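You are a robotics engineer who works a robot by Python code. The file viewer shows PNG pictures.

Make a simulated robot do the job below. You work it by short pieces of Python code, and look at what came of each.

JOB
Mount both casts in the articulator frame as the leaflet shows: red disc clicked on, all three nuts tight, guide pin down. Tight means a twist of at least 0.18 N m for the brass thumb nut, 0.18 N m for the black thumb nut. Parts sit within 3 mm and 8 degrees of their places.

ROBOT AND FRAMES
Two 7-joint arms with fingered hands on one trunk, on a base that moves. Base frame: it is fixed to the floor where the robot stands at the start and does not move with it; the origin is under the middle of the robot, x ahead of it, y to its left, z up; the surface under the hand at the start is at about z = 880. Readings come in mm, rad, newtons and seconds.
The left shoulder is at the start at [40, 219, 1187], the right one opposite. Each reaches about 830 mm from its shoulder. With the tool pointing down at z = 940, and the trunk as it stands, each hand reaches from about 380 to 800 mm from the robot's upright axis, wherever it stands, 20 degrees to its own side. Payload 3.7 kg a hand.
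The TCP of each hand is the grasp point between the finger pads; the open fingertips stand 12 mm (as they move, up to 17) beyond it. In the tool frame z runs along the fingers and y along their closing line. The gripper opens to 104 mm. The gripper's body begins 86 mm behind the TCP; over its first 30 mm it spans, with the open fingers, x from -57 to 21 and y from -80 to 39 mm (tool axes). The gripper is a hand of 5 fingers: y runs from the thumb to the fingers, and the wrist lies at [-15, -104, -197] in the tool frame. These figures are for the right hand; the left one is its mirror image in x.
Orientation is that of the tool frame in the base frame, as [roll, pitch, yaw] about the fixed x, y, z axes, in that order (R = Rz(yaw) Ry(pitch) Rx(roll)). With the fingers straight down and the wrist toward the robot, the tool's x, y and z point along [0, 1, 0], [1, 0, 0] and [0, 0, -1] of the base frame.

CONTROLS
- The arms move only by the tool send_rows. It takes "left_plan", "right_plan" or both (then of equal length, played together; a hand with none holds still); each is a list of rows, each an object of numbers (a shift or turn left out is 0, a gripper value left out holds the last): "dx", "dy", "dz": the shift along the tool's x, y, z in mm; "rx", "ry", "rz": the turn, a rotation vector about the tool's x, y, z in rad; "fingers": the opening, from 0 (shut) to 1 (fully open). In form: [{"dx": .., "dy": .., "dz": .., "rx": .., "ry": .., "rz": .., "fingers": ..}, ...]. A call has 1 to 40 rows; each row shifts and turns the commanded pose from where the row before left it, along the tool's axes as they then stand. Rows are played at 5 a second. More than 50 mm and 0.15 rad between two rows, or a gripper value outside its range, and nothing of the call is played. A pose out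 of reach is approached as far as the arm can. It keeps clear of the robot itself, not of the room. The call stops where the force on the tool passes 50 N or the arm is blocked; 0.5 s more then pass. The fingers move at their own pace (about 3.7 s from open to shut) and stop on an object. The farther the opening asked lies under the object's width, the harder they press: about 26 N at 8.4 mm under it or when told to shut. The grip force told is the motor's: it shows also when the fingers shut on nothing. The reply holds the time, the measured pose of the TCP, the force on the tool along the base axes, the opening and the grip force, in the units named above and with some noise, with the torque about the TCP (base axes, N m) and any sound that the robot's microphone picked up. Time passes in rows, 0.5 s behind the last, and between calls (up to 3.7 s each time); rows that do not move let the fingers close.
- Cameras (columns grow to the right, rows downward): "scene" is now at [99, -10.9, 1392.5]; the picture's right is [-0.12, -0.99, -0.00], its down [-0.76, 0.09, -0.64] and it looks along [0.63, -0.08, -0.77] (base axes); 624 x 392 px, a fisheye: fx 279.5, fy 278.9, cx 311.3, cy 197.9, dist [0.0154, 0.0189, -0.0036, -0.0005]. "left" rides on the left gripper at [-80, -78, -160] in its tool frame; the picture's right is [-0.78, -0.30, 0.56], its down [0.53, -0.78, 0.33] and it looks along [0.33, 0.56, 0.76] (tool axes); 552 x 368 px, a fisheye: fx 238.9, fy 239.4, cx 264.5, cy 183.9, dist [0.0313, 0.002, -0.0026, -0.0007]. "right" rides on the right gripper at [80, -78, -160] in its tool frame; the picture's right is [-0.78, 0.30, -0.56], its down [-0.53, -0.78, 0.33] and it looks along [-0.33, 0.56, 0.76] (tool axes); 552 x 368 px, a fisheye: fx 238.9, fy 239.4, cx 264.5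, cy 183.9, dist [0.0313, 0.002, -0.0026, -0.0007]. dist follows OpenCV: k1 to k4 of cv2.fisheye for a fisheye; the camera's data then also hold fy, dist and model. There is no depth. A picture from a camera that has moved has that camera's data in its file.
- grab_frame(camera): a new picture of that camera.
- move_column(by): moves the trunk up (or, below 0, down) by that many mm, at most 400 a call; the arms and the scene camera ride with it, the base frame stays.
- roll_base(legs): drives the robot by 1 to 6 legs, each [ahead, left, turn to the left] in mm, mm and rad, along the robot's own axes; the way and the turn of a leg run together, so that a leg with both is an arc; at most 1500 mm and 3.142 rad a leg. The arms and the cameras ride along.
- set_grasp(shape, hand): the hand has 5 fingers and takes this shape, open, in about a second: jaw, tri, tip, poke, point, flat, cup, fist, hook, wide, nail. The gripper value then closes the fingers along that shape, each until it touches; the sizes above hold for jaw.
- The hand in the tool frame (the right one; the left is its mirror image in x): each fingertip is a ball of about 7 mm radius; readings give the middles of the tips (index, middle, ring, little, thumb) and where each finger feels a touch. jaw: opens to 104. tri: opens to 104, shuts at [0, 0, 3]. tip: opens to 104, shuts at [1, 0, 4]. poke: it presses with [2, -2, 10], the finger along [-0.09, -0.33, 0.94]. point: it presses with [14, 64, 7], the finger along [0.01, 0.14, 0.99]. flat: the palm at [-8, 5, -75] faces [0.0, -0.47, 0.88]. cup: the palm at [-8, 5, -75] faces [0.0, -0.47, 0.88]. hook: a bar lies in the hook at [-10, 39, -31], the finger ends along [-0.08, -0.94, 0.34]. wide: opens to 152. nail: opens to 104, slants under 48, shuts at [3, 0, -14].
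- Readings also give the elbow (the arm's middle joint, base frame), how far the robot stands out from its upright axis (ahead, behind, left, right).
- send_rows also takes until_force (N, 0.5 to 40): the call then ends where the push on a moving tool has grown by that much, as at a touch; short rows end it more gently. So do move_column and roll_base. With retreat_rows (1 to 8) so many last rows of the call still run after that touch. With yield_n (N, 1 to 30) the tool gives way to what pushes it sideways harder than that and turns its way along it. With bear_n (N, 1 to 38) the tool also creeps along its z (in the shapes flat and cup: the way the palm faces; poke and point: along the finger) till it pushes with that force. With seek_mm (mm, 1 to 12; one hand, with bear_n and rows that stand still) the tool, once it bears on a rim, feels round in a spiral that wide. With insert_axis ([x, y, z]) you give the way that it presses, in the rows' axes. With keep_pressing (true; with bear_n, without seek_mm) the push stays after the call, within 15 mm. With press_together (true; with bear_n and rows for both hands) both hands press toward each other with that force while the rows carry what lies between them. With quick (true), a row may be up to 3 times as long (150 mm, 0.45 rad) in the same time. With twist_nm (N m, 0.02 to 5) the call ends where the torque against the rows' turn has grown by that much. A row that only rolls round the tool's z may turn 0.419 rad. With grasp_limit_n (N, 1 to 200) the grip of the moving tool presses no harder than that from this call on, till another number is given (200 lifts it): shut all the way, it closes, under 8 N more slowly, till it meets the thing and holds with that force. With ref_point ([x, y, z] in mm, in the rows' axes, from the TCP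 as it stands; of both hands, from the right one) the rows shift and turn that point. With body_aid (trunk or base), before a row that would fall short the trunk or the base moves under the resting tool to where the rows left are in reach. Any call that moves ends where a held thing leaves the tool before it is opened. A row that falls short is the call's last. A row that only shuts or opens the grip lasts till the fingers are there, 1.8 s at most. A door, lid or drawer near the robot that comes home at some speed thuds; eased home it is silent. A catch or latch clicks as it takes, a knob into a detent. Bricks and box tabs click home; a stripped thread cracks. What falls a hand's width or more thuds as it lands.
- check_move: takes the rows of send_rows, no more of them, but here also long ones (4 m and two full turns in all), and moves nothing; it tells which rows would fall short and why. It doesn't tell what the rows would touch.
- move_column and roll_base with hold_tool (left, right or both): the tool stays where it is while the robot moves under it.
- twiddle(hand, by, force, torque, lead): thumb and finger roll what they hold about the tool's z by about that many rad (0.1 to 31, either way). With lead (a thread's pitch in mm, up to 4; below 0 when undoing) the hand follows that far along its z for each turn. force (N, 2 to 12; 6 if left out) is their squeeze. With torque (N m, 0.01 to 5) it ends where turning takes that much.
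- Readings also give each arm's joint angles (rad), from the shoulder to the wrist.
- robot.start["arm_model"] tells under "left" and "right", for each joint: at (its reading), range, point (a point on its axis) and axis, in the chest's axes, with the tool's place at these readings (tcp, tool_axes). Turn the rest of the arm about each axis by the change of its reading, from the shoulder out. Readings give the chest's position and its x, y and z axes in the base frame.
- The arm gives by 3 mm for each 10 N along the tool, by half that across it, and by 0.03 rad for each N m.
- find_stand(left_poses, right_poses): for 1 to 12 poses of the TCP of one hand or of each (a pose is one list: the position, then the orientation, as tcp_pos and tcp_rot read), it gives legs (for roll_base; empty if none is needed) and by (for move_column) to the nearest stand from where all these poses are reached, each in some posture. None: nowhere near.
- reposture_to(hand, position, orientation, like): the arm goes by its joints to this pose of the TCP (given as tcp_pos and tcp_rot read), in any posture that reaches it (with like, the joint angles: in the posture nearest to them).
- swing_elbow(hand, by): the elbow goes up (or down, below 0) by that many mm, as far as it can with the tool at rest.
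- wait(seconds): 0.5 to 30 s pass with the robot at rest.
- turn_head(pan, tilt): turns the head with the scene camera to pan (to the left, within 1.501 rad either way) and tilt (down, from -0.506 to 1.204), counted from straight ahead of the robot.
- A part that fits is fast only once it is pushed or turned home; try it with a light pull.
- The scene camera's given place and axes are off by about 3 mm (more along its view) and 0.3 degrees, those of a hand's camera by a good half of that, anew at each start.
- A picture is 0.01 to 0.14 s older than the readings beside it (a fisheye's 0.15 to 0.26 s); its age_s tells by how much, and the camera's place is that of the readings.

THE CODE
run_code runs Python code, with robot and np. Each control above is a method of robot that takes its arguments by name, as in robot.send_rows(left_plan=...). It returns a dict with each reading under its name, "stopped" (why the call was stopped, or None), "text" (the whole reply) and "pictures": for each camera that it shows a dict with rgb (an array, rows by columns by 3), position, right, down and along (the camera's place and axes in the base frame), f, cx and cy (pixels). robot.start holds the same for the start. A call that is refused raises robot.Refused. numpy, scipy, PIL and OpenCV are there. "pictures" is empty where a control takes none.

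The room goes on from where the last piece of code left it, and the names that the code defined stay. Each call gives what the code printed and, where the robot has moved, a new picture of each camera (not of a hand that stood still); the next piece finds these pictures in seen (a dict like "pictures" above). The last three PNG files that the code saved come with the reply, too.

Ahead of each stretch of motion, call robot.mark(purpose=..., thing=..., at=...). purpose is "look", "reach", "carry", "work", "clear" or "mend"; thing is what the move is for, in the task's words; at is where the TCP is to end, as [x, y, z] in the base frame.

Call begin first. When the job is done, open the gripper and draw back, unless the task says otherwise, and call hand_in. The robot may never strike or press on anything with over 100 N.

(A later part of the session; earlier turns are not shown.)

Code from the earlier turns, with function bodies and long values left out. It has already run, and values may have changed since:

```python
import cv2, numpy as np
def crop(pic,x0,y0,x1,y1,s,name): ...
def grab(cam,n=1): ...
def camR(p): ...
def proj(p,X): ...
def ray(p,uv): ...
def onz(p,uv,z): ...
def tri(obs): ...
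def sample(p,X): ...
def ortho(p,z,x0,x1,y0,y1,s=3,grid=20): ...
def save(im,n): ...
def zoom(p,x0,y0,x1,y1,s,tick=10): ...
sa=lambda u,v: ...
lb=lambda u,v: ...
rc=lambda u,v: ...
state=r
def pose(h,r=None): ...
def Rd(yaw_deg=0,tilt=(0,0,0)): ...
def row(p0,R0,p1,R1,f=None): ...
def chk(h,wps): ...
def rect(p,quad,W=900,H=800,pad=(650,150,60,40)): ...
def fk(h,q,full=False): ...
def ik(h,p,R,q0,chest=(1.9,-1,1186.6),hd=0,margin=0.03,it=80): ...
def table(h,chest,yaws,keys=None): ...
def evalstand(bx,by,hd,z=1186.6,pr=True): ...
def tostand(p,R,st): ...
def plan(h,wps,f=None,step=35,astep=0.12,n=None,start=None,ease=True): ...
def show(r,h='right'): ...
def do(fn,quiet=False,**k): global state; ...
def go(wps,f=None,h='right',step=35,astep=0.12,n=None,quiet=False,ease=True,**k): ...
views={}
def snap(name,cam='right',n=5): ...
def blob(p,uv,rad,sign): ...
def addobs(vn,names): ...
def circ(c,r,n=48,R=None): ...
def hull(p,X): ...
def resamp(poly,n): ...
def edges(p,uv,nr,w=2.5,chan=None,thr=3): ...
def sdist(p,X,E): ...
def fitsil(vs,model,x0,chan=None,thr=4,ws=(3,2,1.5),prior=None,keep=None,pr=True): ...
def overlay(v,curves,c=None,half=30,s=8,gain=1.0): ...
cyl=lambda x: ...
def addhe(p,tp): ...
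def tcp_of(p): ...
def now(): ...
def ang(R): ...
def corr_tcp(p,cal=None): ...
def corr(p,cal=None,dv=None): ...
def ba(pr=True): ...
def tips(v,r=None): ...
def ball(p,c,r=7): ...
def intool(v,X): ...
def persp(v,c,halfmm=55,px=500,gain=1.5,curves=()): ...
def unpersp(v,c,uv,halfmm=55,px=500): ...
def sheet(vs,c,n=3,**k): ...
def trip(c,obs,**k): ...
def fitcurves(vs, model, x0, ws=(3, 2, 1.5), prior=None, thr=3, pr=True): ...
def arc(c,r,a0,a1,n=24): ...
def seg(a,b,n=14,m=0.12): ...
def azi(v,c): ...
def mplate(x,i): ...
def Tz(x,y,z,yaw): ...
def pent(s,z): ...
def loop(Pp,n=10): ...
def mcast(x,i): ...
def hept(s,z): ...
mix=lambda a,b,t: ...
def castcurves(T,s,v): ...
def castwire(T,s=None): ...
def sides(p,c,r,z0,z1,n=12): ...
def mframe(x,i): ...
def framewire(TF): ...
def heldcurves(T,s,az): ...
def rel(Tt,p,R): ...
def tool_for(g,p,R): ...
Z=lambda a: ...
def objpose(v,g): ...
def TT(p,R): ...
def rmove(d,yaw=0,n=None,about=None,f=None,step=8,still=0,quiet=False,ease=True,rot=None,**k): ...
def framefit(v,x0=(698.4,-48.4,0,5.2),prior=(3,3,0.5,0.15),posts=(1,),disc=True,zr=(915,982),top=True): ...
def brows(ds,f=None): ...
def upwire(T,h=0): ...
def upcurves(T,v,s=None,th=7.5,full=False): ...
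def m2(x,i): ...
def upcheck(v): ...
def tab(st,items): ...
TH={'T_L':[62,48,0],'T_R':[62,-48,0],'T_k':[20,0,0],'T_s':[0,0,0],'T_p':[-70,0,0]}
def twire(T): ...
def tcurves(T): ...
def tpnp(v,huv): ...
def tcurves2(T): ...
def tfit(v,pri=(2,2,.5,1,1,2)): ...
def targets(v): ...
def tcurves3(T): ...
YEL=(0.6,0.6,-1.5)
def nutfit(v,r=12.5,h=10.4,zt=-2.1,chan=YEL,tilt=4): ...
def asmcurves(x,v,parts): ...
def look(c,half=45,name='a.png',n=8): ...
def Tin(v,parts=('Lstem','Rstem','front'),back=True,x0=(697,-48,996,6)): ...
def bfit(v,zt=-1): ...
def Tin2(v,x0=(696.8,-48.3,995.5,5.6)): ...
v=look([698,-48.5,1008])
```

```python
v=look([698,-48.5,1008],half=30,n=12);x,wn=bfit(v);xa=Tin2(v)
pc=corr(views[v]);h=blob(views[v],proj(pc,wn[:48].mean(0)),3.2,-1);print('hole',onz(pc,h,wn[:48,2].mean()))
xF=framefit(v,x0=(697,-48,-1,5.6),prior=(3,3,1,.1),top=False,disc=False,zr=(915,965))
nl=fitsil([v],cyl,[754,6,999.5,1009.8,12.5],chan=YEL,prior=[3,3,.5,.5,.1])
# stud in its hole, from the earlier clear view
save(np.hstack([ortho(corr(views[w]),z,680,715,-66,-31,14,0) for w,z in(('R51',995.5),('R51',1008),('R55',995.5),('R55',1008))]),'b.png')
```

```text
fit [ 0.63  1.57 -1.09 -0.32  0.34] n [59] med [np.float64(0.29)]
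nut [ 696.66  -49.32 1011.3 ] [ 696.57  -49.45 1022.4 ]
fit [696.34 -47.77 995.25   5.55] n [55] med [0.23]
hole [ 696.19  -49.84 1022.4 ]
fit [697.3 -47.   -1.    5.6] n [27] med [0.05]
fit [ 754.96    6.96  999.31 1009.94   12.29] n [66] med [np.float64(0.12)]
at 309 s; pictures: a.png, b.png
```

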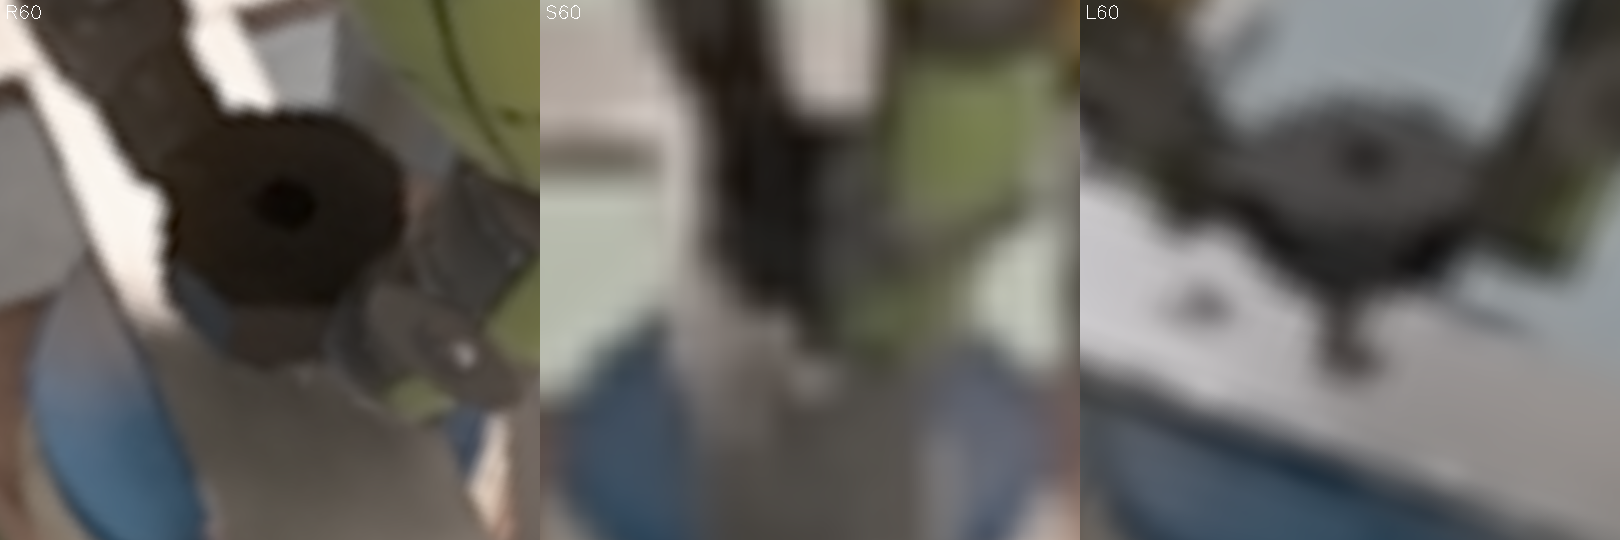

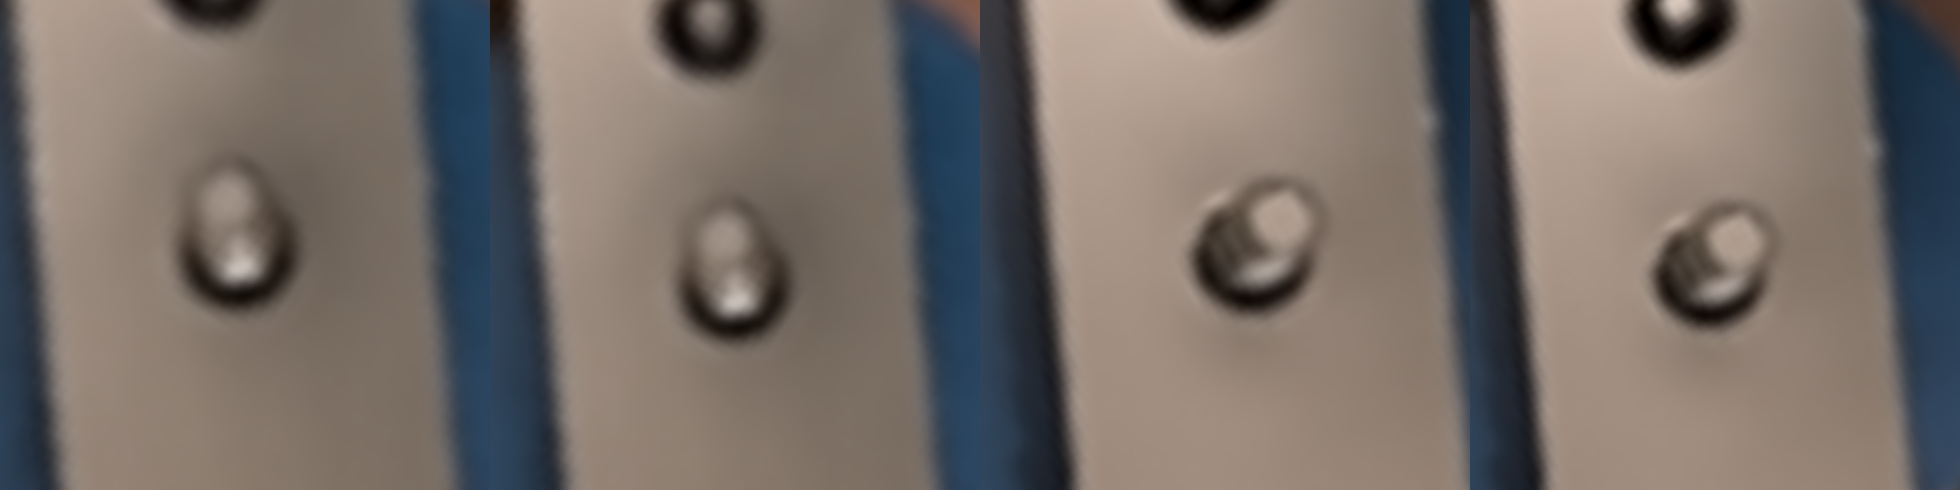

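```python
do('send_rows',True,right_plan=brows([[0.4,1.1,0.8],[0.4,1.1,0.2]]));print(pose('right')[0],state['right_wrist_force'])
v=look([698,-48.5,1008],half=30);x,wn=bfit(v);xa=Tin2(v)
```

```text
[ 696.4  -48.1 1022.4] [-0.8, 0.2, 0.6]
fit [ 0.6   0.12 -3.   -0.08 -0.78] n [60] med [np.float64(0.29)]
nut [ 696.31  -47.55 1014.3 ] [ 696.16  -47.46 1025.4 ]
fit [696.08 -47.28 995.89   5.65] n [52] med [0.18]
at 310 s; pictures: scene, a.png
```

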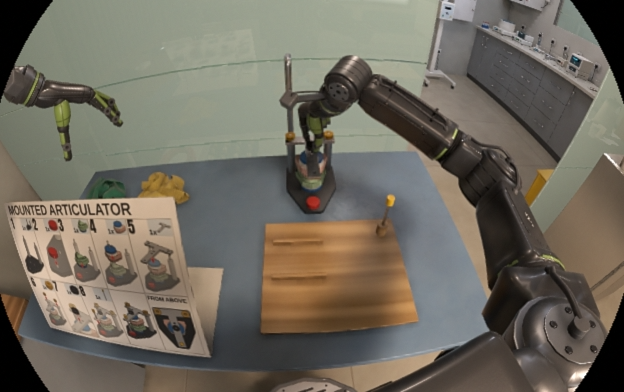

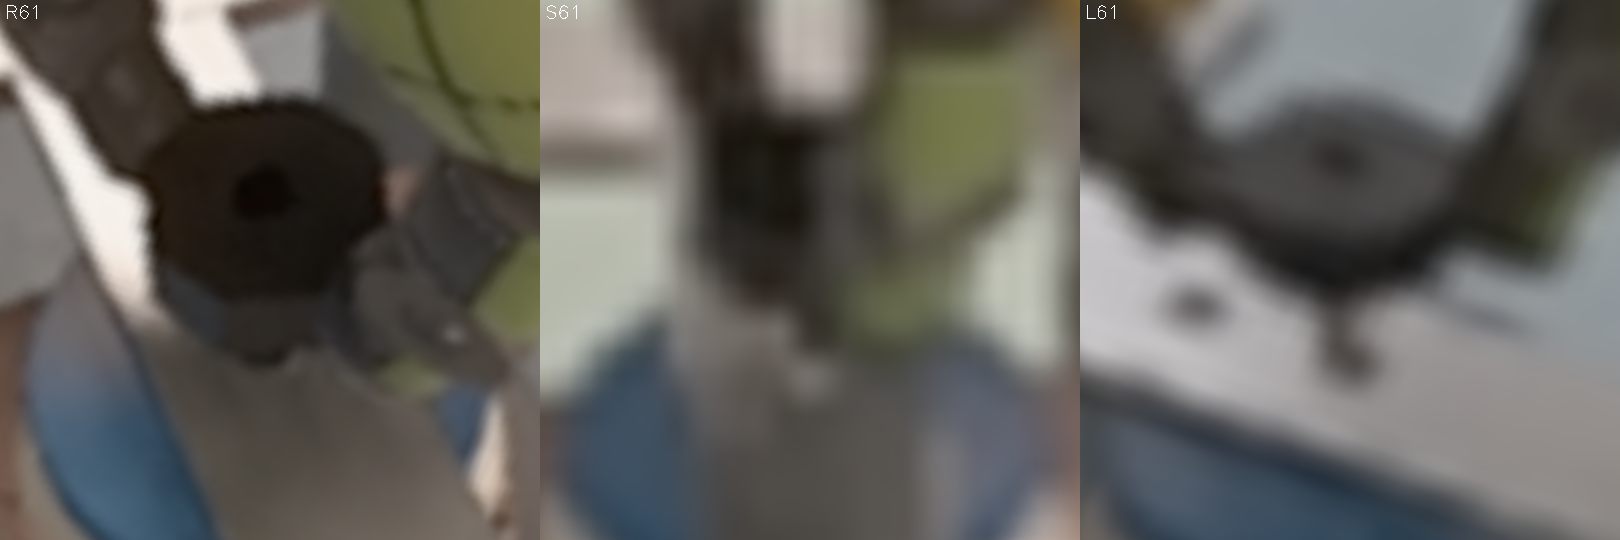

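```python
do('send_rows',right_plan=brows([[0,0,-1.4]]*11),until_force=3)
v=look([698,-48.5,1008],half=30);x,wn=bfit(v);xa=Tin2(v)
```

```text
time: 312.4
right_tcp_pos: [697.2, -48.7, 1012.1]
right_tcp_rot: [3.134, 0.0, 2.064]
right_wrist_force: [0.7, -0.6, 1.1]
right_torque: [-0.01, 0.01, 0.03]
right_opening: 24.3
right_grasp_force: 11.8
right_shape: tip
right_fingertips: [[0.1, 16.8, 3.2], [-9.4, -1.6, -58.5], [-24.7, -5.3, -66.1], [-37.5, -4.8, -70.3], [-0.1, -17.9, 1.9]]
right_touch: [[0.0, 13.6, 3.1], -, -, -, [-0.1, -13.1, 2.4]]
right_joint angles: [1.264, 0.703, -1.018, 1.58, 0.953, -1.372, 0.6]
right_elbow: [469.3, -355.4, 1117.7]
right joints allow a turn about the tool's z of: [2.094, -1.571]
chest position: [64.5, -65.2, 1181.8]
stopped in row 11 (right hand): the force on the tool changed by as much as was asked; the commanded pose now lies on the row's line, as far along as the tool got
fit [-0.02  1.52 -1.3   0.    0.26] n [55] med [np.float64(0.33)]
nut [ 698.61  -47.94 1002.31] [ 698.55  -48.02 1013.41]
fit [696.71 -48.14 995.25   5.57] n [53] med [0.19]
at 312 s; pictures: scene, right, a.png
```

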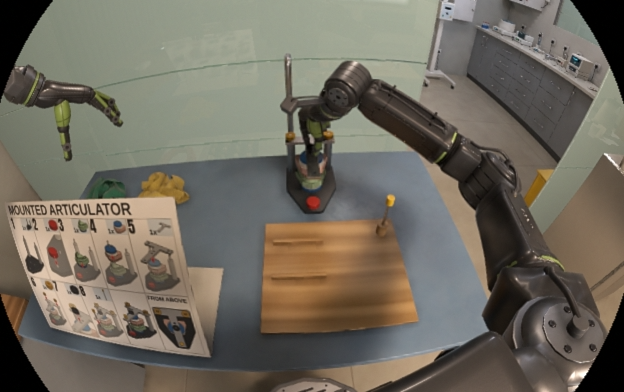

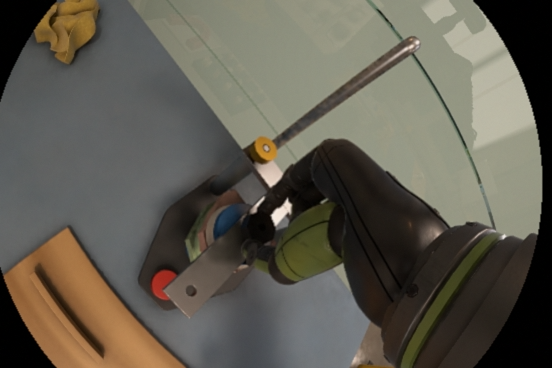

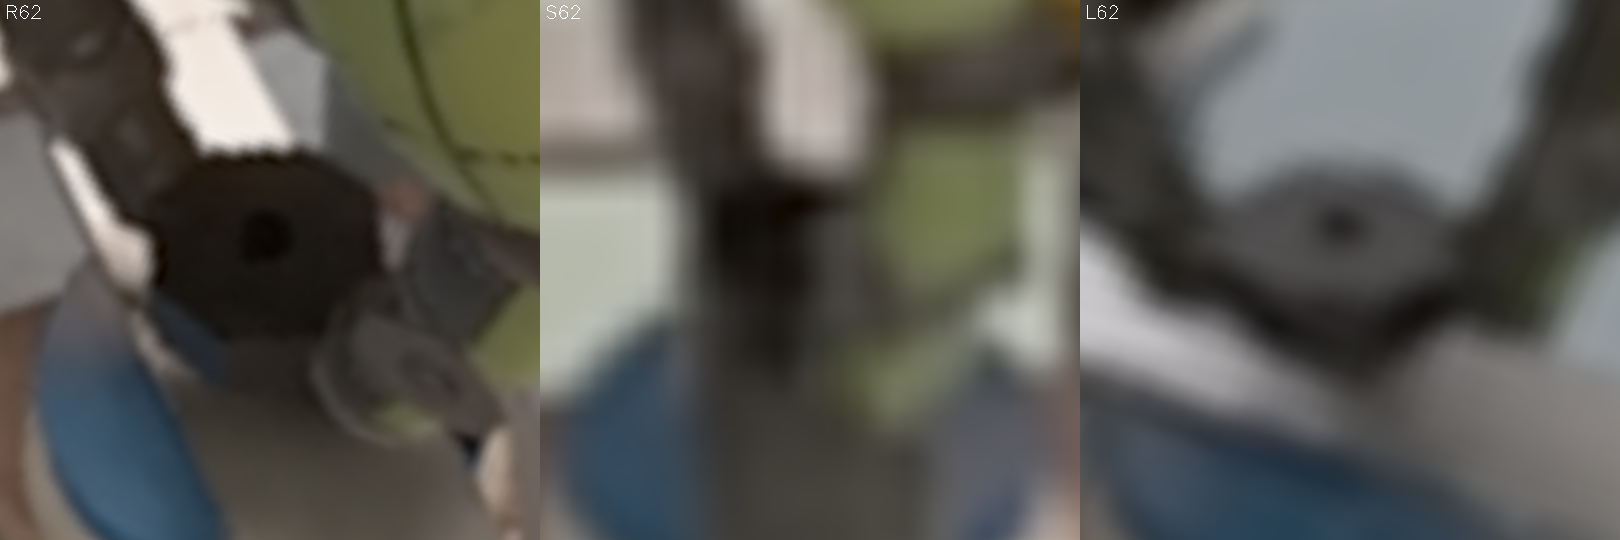

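```python
robot.mark(purpose='work',thing='black thumb nut',at=[697,-48.7,1009])
do('twiddle',hand='right',by=20.0,force=8,torque=0.07,lead=1.25)
```

```text
time: 356.1
right_tcp_pos: [696.8, -47.6, 1008.9]
right_tcp_rot: [3.138, -0.001, 2.055]
right_wrist_force: [-0.1, 0.1, 0.0]
right_torque: [0.0, 0.03, 0.01]
right_opening: 35.9
right_grasp_force: 0.0
right_shape: tip
right_fingertips: [[-0.5, 22.1, 3.4], [-9.2, -3.0, -51.6], [-25.2, -6.1, -58.6], [-37.1, -6.4, -64.7], [-0.5, -22.4, 2.5]]
right_joint angles: [1.258, 0.702, -1.019, 1.581, 0.944, -1.37, 0.609]
right_elbow: [470.7, -356.0, 1112.8]
chest position: [64.7, -65.4, 1181.8]
fingers rolled: 15.289
strokes: 22
stopped: the twist at the wrist rose to the torque asked for
at 356 s; pictures: scene, right
```

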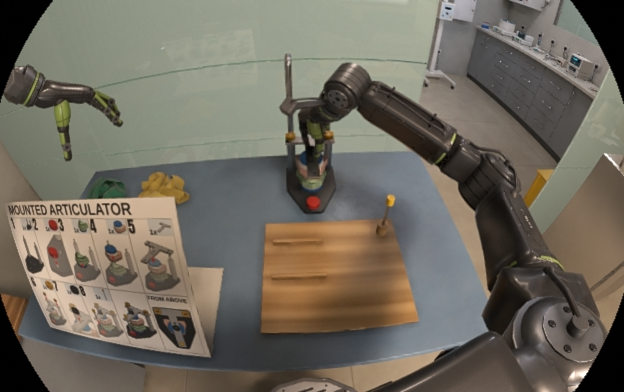

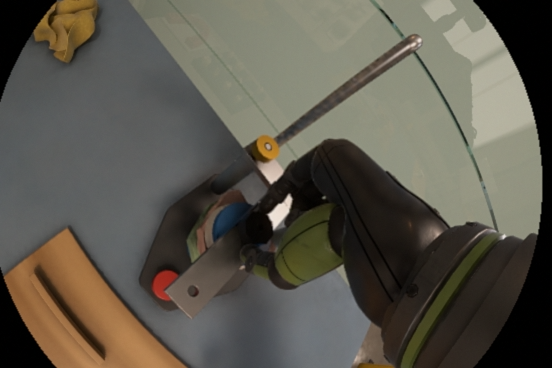

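```python
v=look([698,-48.5,1008],half=30);x,wn=bfit(v,zt=pose('right')[0][2]-1009.7);xa=Tin2(v)
```

```text
fit [ 4.12 -2.44 -5.76  0.08 -1.13] n [53] med [np.float64(0.32)]
nut [ 692.79  -45.17 1003.56] [ 692.65  -45.01 1014.65]
fit [696.64 -47.12 995.     5.48] n [52] med [0.15]
at 356 s; pictures: a.png
```

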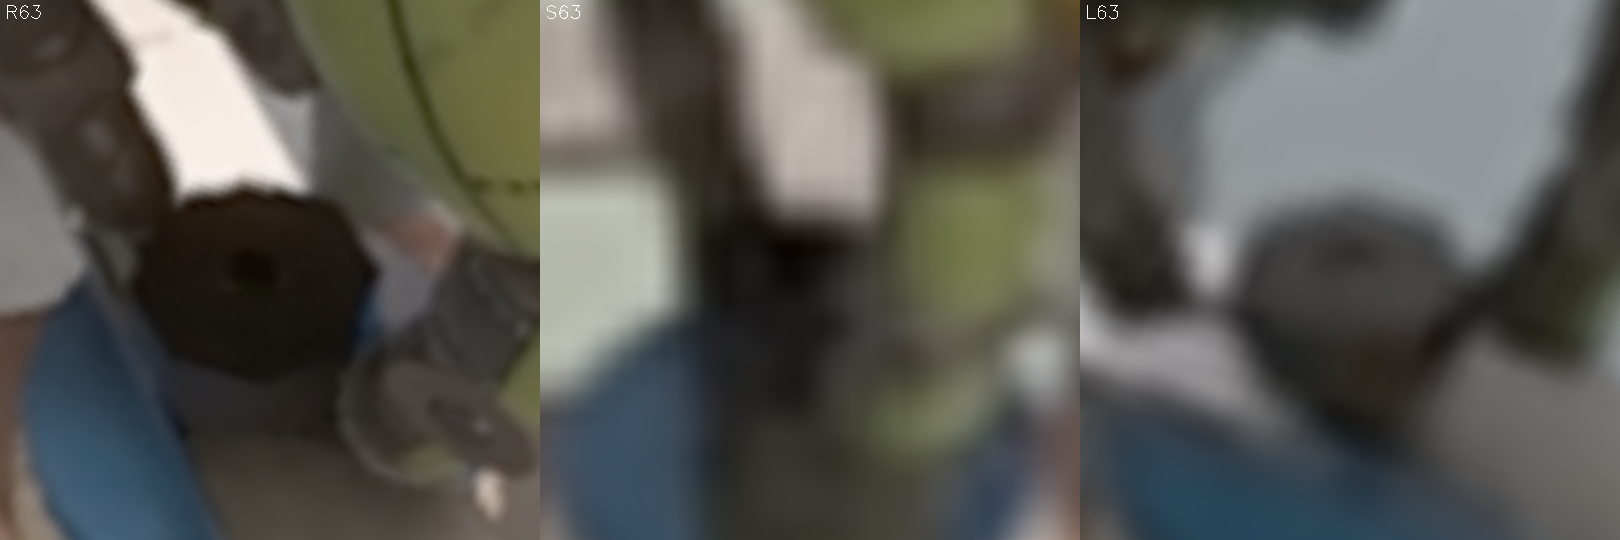

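```python
do('send_rows',right_plan=[{'fingers':0},{}],grasp_limit_n=30)
do('send_rows',right_plan=[{'rz':0.035}]*28,twist_nm=0.25)
v=look([698,-48.5,1000],half=50)
```

```text
time: 357.6
right_tcp_pos: [698.2, -47.7, 1009.8]
right_tcp_rot: [3.138, -0.001, 2.055]
right_wrist_force: [2.8, -2.8, 0.4]
right_mean force: [0.68, -0.74, 0.65]
right_torque: [0.0, 0.06, -0.08]
right_opening: 19.7
right_grasp_force: 26.2
right_shape: tip
right_fingertips: [[1.0, 15.5, 4.4], [-7.8, -3.0, -53.9], [-25.4, -7.5, -62.1], [-35.9, -7.3, -67.6], [-0.5, -18.8, 2.5]]
right_touch: [[1.9, 12.1, 4.5], -, -, -, [0.7, -14.8, 2.6]]
right_joint angles: [1.258, 0.703, -1.019, 1.581, 0.944, -1.372, 0.609]
right_elbow: [469.3, -354.8, 1114.6]
right joints allow a turn about the tool's z of: [2.094, -1.571]
chest position: [65.2, -65.6, 1182.6]
time: 361.3
right_tcp_pos: [697.8, -50.9, 1008.4]
right_tcp_rot: [-3.141, -0.004, 1.763]
right_wrist_force: [-1.4, -6.9, 0.6]
right_torque: [-0.01, -0.01, 0.29]
right_opening: 18.0
right_grasp_force: 26.0
right_shape: tip
right_fingertips: [[-0.4, 14.4, 2.8], [-7.8, -2.6, -58.8], [-24.7, -3.1, -66.3], [-36.6, -4.6, -69.6], [-1.8, -19.4, 1.5]]
right_touch: [[1.2, 10.8, 3.4], -, -, -, [2.5, -16.1, 2.2]]
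right_joint angles: [1.267, 0.648, -1.038, 1.597, 0.792, -1.527, 0.916]
right_elbow: [476.1, -336.9, 1117.7]
right joints allow a turn about the tool's z of: [1.92, -1.92]
chest position: [65.0, -66.5, 1183.7]
stopped in row 10 (right hand): the torque grew by the amount asked; the commanded pose is now the measured one
at 361 s; pictures: scene, right, a.png
```

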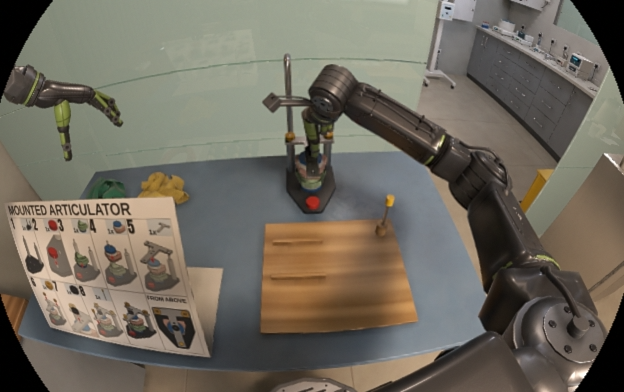

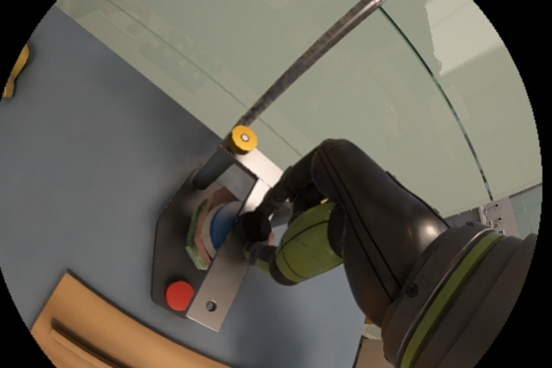

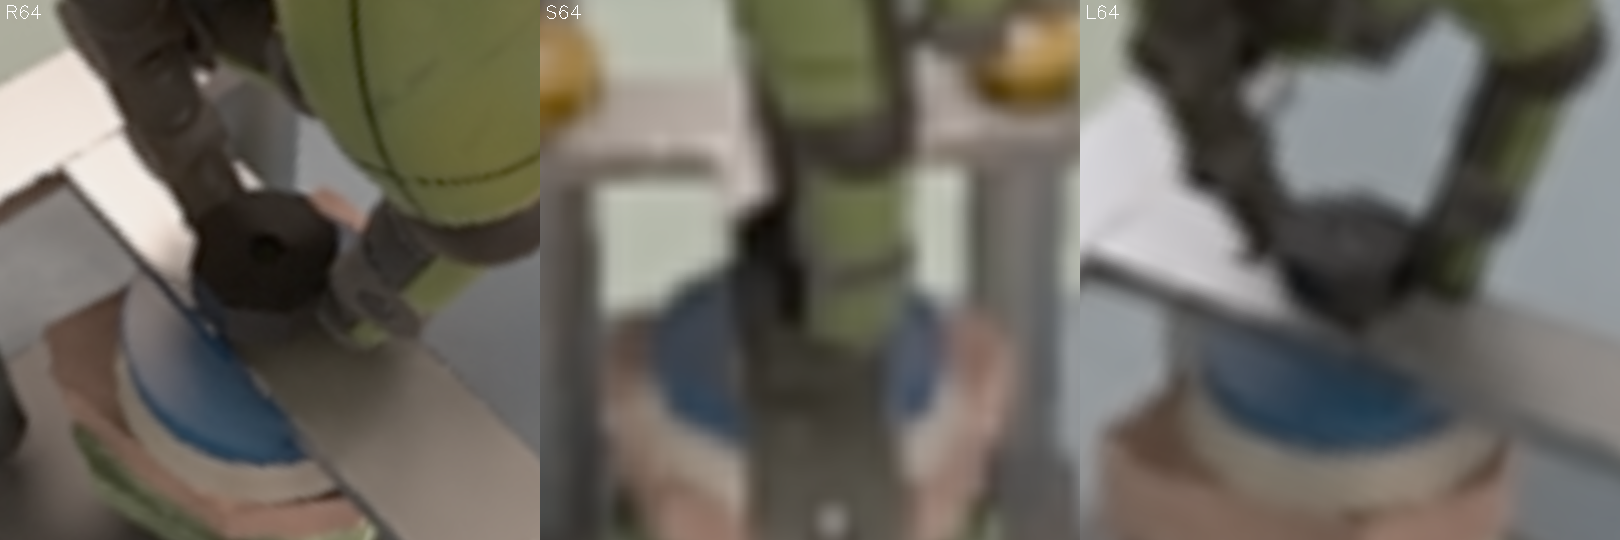

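```python
p,R=pose('right');RG=Rd(30);gp=np.array([546.3,-209.8,998.5])
wps=[(p+[-3,0,38],R),([610,-140,1062],Rd(22)),(gp+[0,0,32],RG)]
o=chk('right',wps+[(gp,RG),([548,-205,1090],RG),([626,-55,1130],RG),([626,-55,1010],RG)]);print(o['text'])
if 'every row' in o['text']:
    robot.mark(purpose='clear',thing='black thumb nut',at=[float(a) for a in wps[0][0]])
    do('send_rows',True,right_plan=[{'fingers':37/104}])
    robot.mark(purpose='reach',thing='guide pin',at=[float(a) for a in gp])
    rows=plan('right',wps,step=24)
    for r_ in rows[5:]:r_['fingers']=28/104
    do('send_rows',right_plan=rows+[{}])
```

```text
every row is in reach
right fingertips at the last pose, as now bent (base frame): [[638.0, -46.0, 1007.0], [627.0, -61.0, 1069.0], [635.0, -76.0, 1076.0], [640.0, -87.0, 1080.0], [610.0, -63.0, 1008.0]]
time: 366.4
right_tcp_pos: [545.9, -209.3, 1029.0]
right_tcp_rot: [3.137, -0.002, 2.091]
right_wrist_force: [0.1, 0.1, 0.3]
right_torque: [-0.01, -0.03, -0.01]
right_opening: 26.8
right_grasp_force: 0.1
right_shape: tip
right_fingertips: [[-0.2, 20.0, 3.7], [-8.8, -4.3, -46.6], [-25.2, -6.4, -55.2], [-35.6, -8.0, -61.5], [0.2, -21.8, 3.6]]
right_joint angles: [1.005, 1.433, -0.791, 2.292, 1.255, -1.269, 0.689]
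right_elbow: [334.3, -532.8, 1165.2]
right joints allow a turn about the tool's z of: [2.443, -3.665]
chest position: [64.3, -66.2, 1183.0]
at 366 s; pictures: scene, right
```

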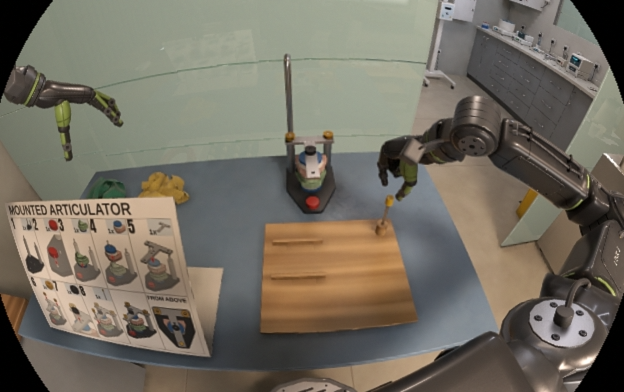

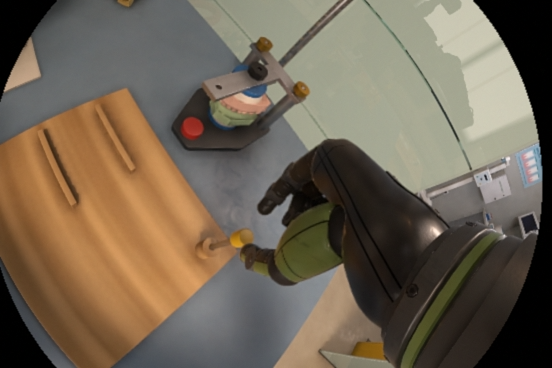

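```python
v=look([698,-48.5,955],half=100,name='b.png')
xp_=fitsil([v],cyl,[547,-209,986,1003.7,7.5],chan=(1,0,-1),prior=[3,3,.2,.2,.1])
save(sheet([v],[547,-209,985],n=1,px=800,halfmm=65,gain=1.5,curves=[cyl(xp_),tips(v)]),'a.png')
```

```text
fit [ 545.89 -211.58  986.09 1003.59    7.49] n [70] med [np.float64(0.12)]
at 366 s; pictures: b.png, a.png
```

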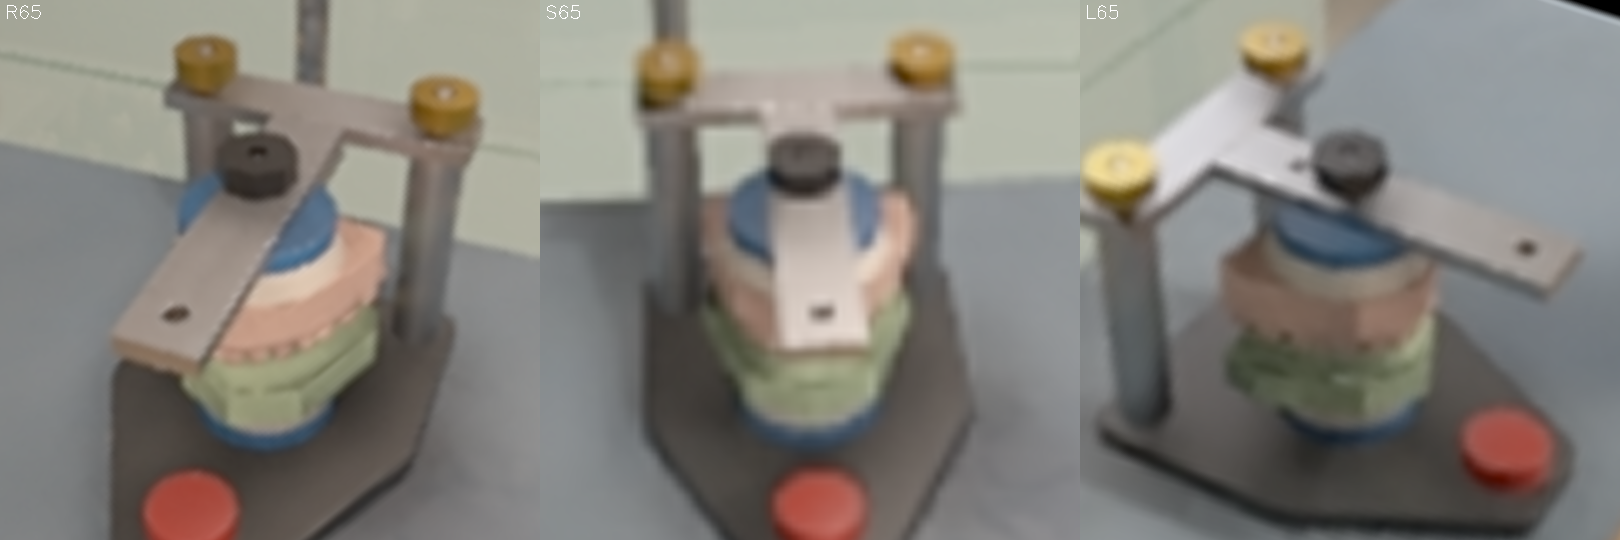

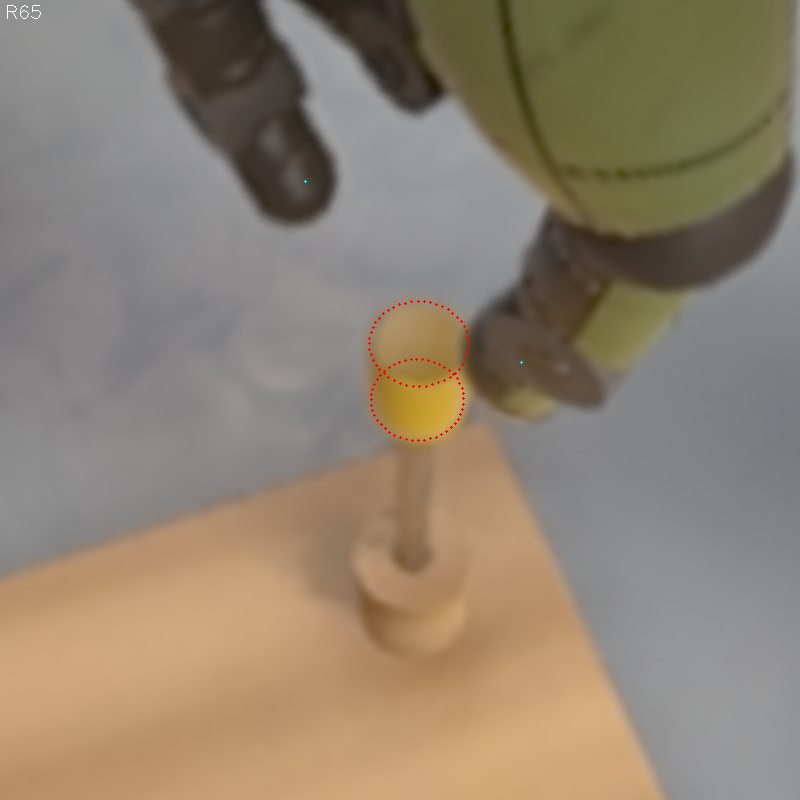

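```python
gp=np.array([545.3,-211.8,999.5])
do('send_rows',right_plan=plan('right',[(gp,RG)],step=8)+[{}])
v=look([547,-210,995],half=40)
x,wn=nutfit(v,r=7.5,h=17.6,chan=(1,0,-1),tilt=.1,zt=pose('right')[0][2]-1003.7)
```

```text
time: 368.0
right_tcp_pos: [544.4, -211.9, 998.6]
right_tcp_rot: [-3.14, 0.001, 2.095]
right_wrist_force: [-0.3, 0.2, -0.3]
right_torque: [0.01, 0.02, 0.02]
right_opening: 26.8
right_grasp_force: 0.0
right_shape: tip
right_fingertips: [[-0.2, 20.0, 3.7], [-8.8, -4.3, -46.6], [-25.2, -6.4, -55.2], [-35.6, -8.0, -61.5], [0.2, -21.8, 3.6]]
right_joint angles: [0.927, 1.463, -0.838, 2.302, 1.18, -1.173, 0.703]
right_elbow: [325.6, -540.6, 1165.0]
right joints allow a turn about the tool's z of: [2.094, -3.665]
chest position: [64.4, -66.2, 1183.0]
fit [-0.83  5.55 -3.21 -0.   -0.02] n [70] med [np.float64(0.13)]
at 368 s; pictures: scene, right, a.png
```

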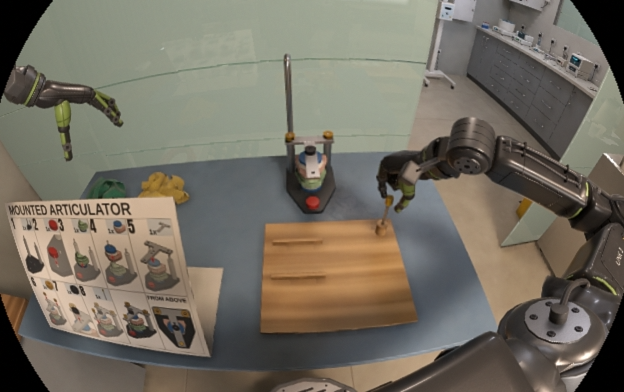

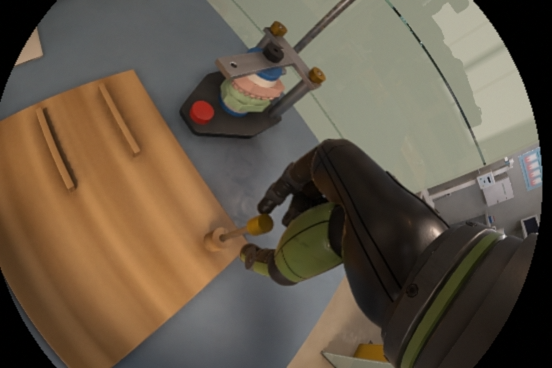

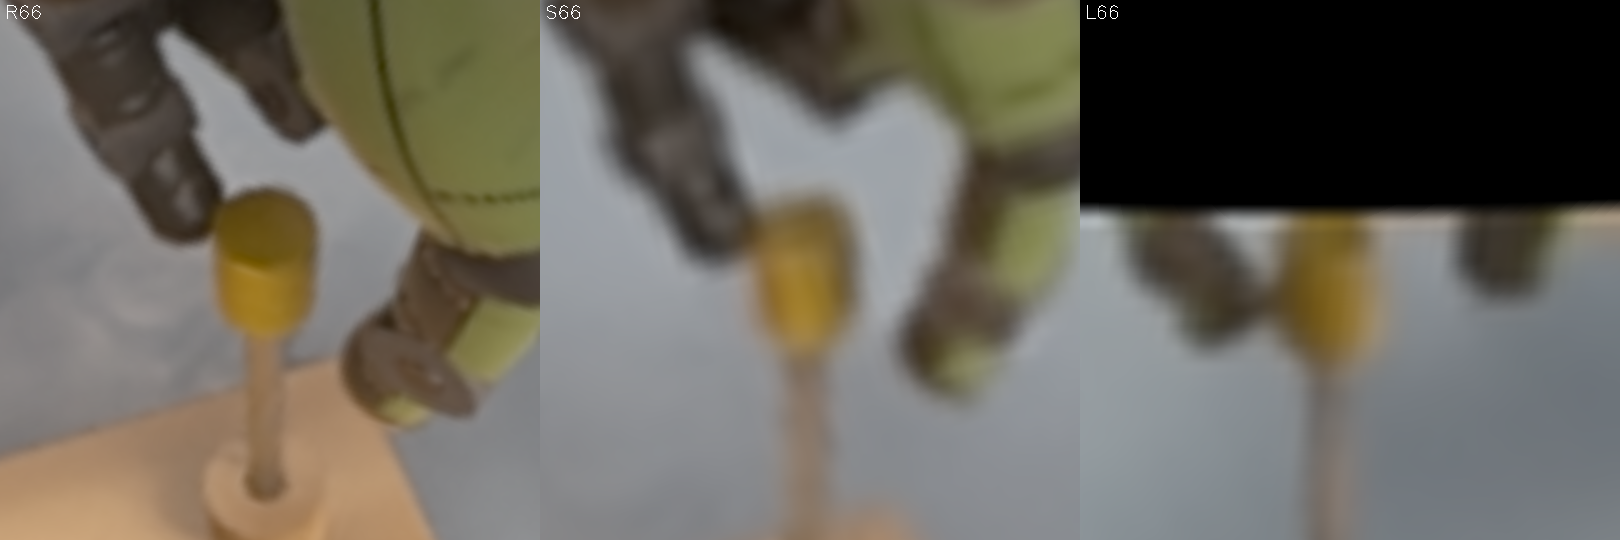

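```python
do('send_rows',right_plan=[{'dx':-0.4,'dy':2.8},{'fingers':20/104},{'fingers':2/104},{}],grasp_limit_n=10)
if state['right_grasp_force']>5 and state['right_opening']>8:
    robot.mark(purpose='carry',thing='guide pin',at=[626,-55,1014])
    do('send_rows',right_plan=brows([[0,0,4],[0,0,6]]+[[0,0,8]]*5),until_force=8)
v=look([547,-210,990],half=70)
```

```text
time: 370.0
right_tcp_pos: [546.9, -209.9, 999.3]
right_tcp_rot: [-3.14, 0.001, 2.095]
right_wrist_force: [1.0, 0.7, 0.1]
right_mean force: [0.15, -0.06, -0.08]
right_torque: [-0.01, 0.01, 0.03]
right_opening: 12.0
right_grasp_force: 9.7
right_shape: tip
right_fingertips: [[1.3, 13.0, 3.4], [-7.5, -2.5, -53.0], [-24.5, -6.8, -61.1], [-35.3, -6.4, -67.0], [-0.3, -12.0, 3.2]]
right_touch: [[-0.3, 9.1, 3.6], -, -, -, [-0.3, -7.2, 3.3]]
right_joint angles: [0.93, 1.45, -0.836, 2.293, 1.178, -1.18, 0.7]
right_elbow: [328.3, -538.8, 1162.6]
right joints allow a turn about the tool's z of: [2.094, -3.665]
chest position: [64.5, -66.1, 1183.0]
time: 372.5
right_tcp_pos: [546.8, -208.9, 1048.9]
right_tcp_rot: [-3.14, 0.001, 2.095]
right_wrist_force: [-0.1, -0.6, -0.2]
right_torque: [-0.02, 0.02, -0.01]
right_opening: 11.9
right_grasp_force: 10.3
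right_shape: tip
right_fingertips: [[0.4, 13.5, 4.4], [-8.1, -2.8, -58.3], [-24.5, -3.7, -65.8], [-36.5, -6.2, -70.3], [-0.3, -12.0, 3.2]]
right_touch: [[0.1, 9.0, 3.9], -, -, -, [-0.1, -6.3, 2.4]]
right_joint angles: [1.044, 1.41, -0.749, 2.269, 1.309, -1.339, 0.66]
right_elbow: [341.3, -528.1, 1165.8]
right joints allow a turn about the tool's z of: [2.269, -3.491]
chest position: [64.6, -66.1, 1183.0]
at 372 s; pictures: scene, right, a.png
```

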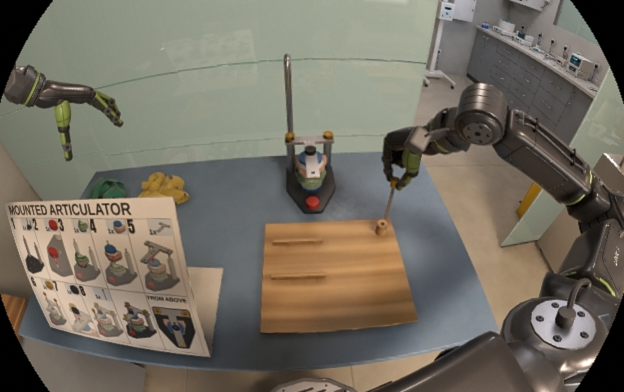

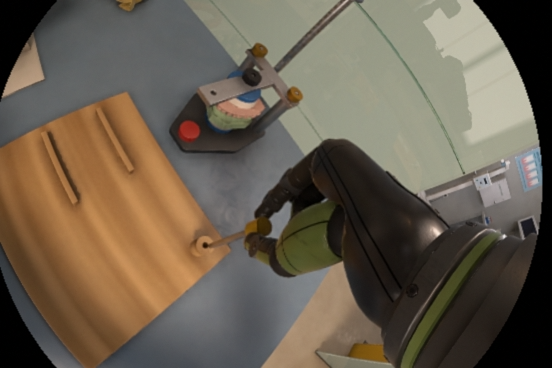

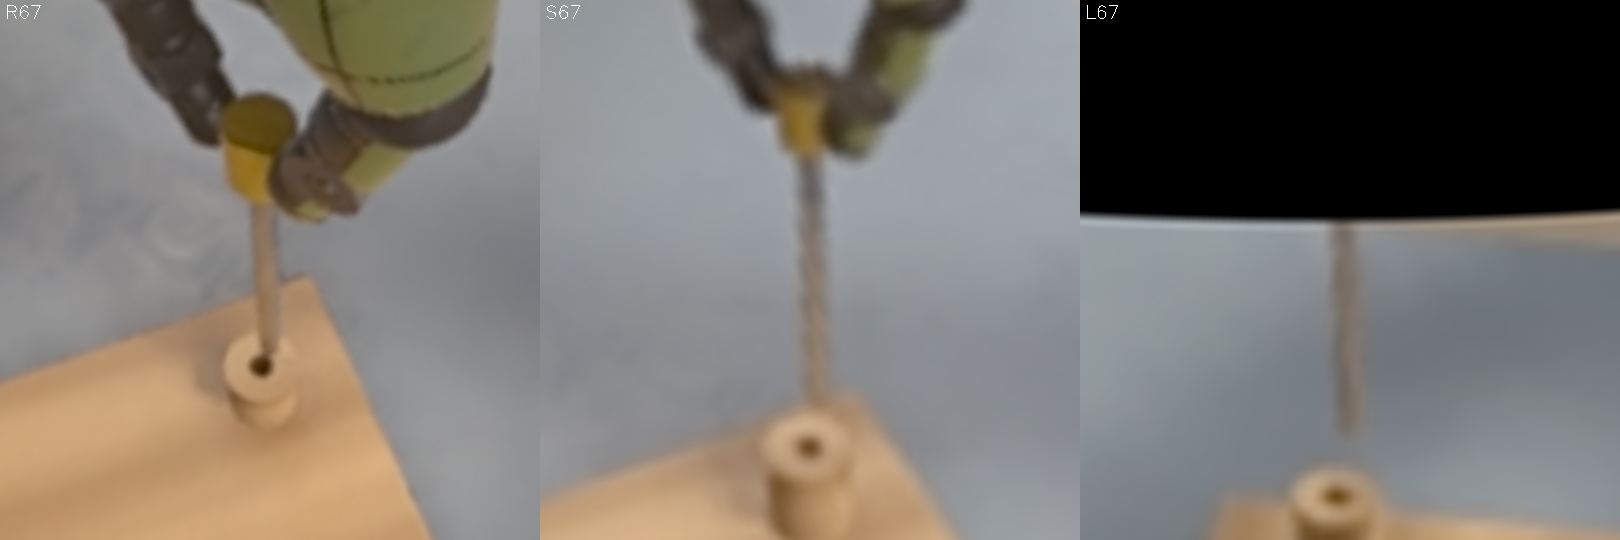

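```python
print(trip([547,-210,990],{'R67':(268,349),'S67':(818,405),'L67':(1350,436)},halfmm=70,px=540))
do('send_rows',right_plan=plan('right',[([565,-170,1112],RG),([615,-80,1136],RG),([629,-53,1119],RG)],step=22)+[{},{}])
```

```text
(array([ 546.9 , -210.69,  936.82]), [array([0.7, 0.9]), array([-0.7,  0. ]), array([ 0.1, -0.1])])
time: 375.6
right_tcp_pos: [629.9, -53.9, 1118.8]
right_tcp_rot: [-3.14, 0.001, 2.095]
right_wrist_force: [0.5, -0.7, -0.1]
right_mean force: [-0.11, 0.22, -0.11]
right_torque: [-0.01, 0.01, -0.02]
right_opening: 11.7
right_grasp_force: 10.0
right_shape: tip
right_fingertips: [[1.2, 13.1, 4.0], [-8.1, -2.8, -58.3], [-24.5, -3.7, -65.8], [-36.5, -6.2, -70.3], [-0.3, -12.0, 3.2]]
right_touch: [[0.6, 8.6, 4.2], -, -, -, [-0.9, -7.1, 2.5]]
right_joint angles: [1.426, 0.719, -0.911, 1.777, 1.1, -1.67, 0.686]
right_elbow: [475.3, -356.8, 1160.0]
right joints allow a turn about the tool's z of: [2.269, -1.92]
chest position: [64.3, -65.0, 1183.7]
at 376 s; pictures: scene, right
```

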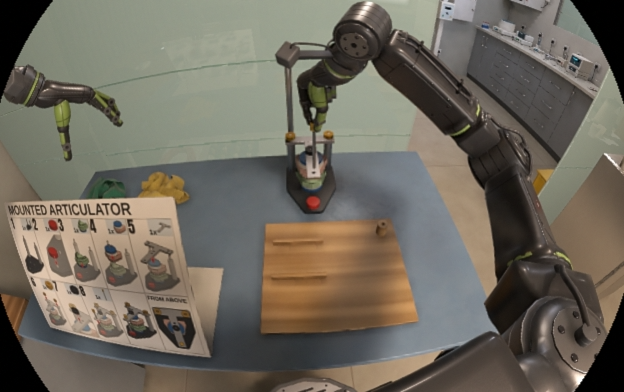

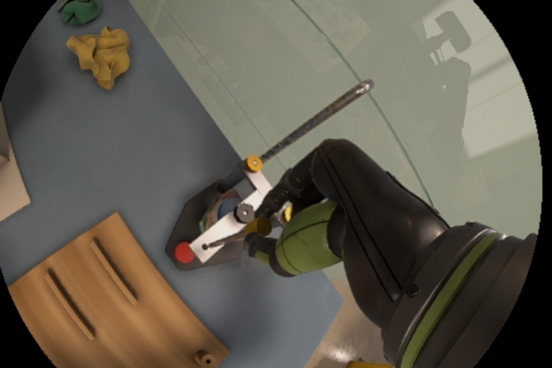

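```python
cp=[627,-55,1055]
v=look(cp,half=75,n=10)
save(sheet([v,'S'+v[1:],'L'+v[1:]],[627,-55,1005],n=3,px=540,halfmm=30),'b.png')
```

```text
at 376 s; pictures: a.png, b.png
```

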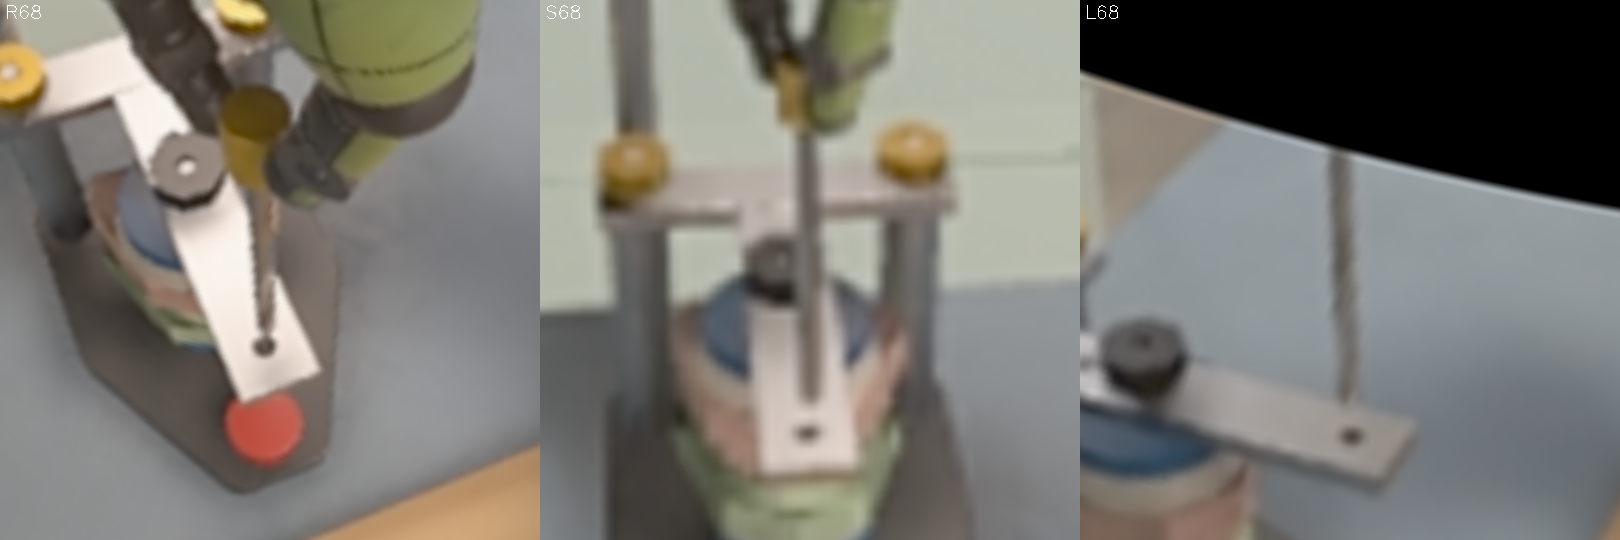

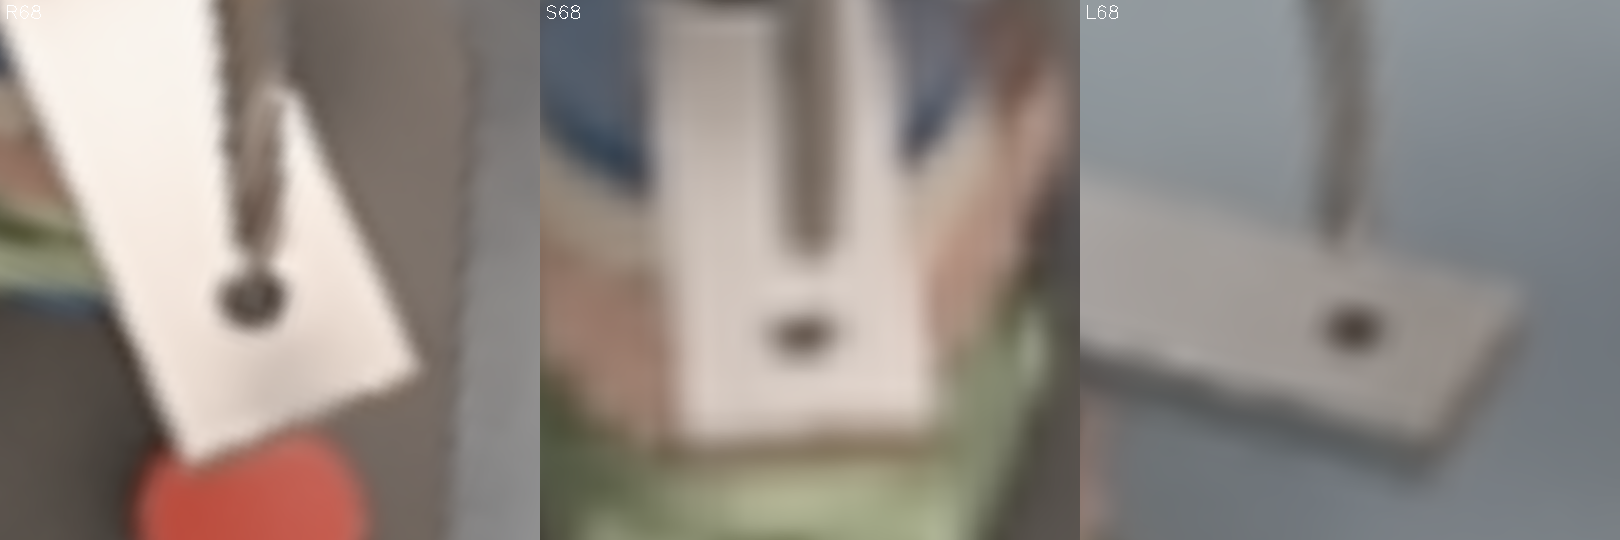

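```python
ds=[[-0.8,0.6,-2]]+[[0,0,-3]]*6+[[-0.12,-0.09,-4.8]]*15+[[0,0,-2]]*9
do('send_rows',right_plan=brows(ds),until_force=2.5)
```

```text
time: 382.0
right_tcp_pos: [626.4, -53.9, 1015.9]
right_tcp_rot: [-3.14, 0.001, 2.095]
right_wrist_force: [0.5, 0.1, 1.5]
right_torque: [-0.02, 0.01, -0.02]
right_opening: 11.7
right_grasp_force: 10.0
right_shape: tip
right_fingertips: [[1.2, 13.1, 4.0], [-8.1, -2.8, -58.3], [-24.5, -3.7, -65.8], [-36.5, -6.2, -70.3], [-0.1, -12.8, 2.2]]
right_touch: [[0.2, 8.2, 4.0], -, -, -, [0.0, -7.0, 3.5]]
right_joint angles: [1.197, 0.78, -0.965, 1.878, 0.951, -1.494, 0.737]
right_elbow: [456.8, -378.6, 1108.7]
right joints allow a turn about the tool's z of: [2.793, -2.443]
chest position: [64.1, -65.1, 1183.7]
stopped in row 29 (right hand): the force on the tool changed by as much as was asked; the commanded pose now lies on the row's line, as far along as the tool got
at 382 s; pictures: scene, right
```

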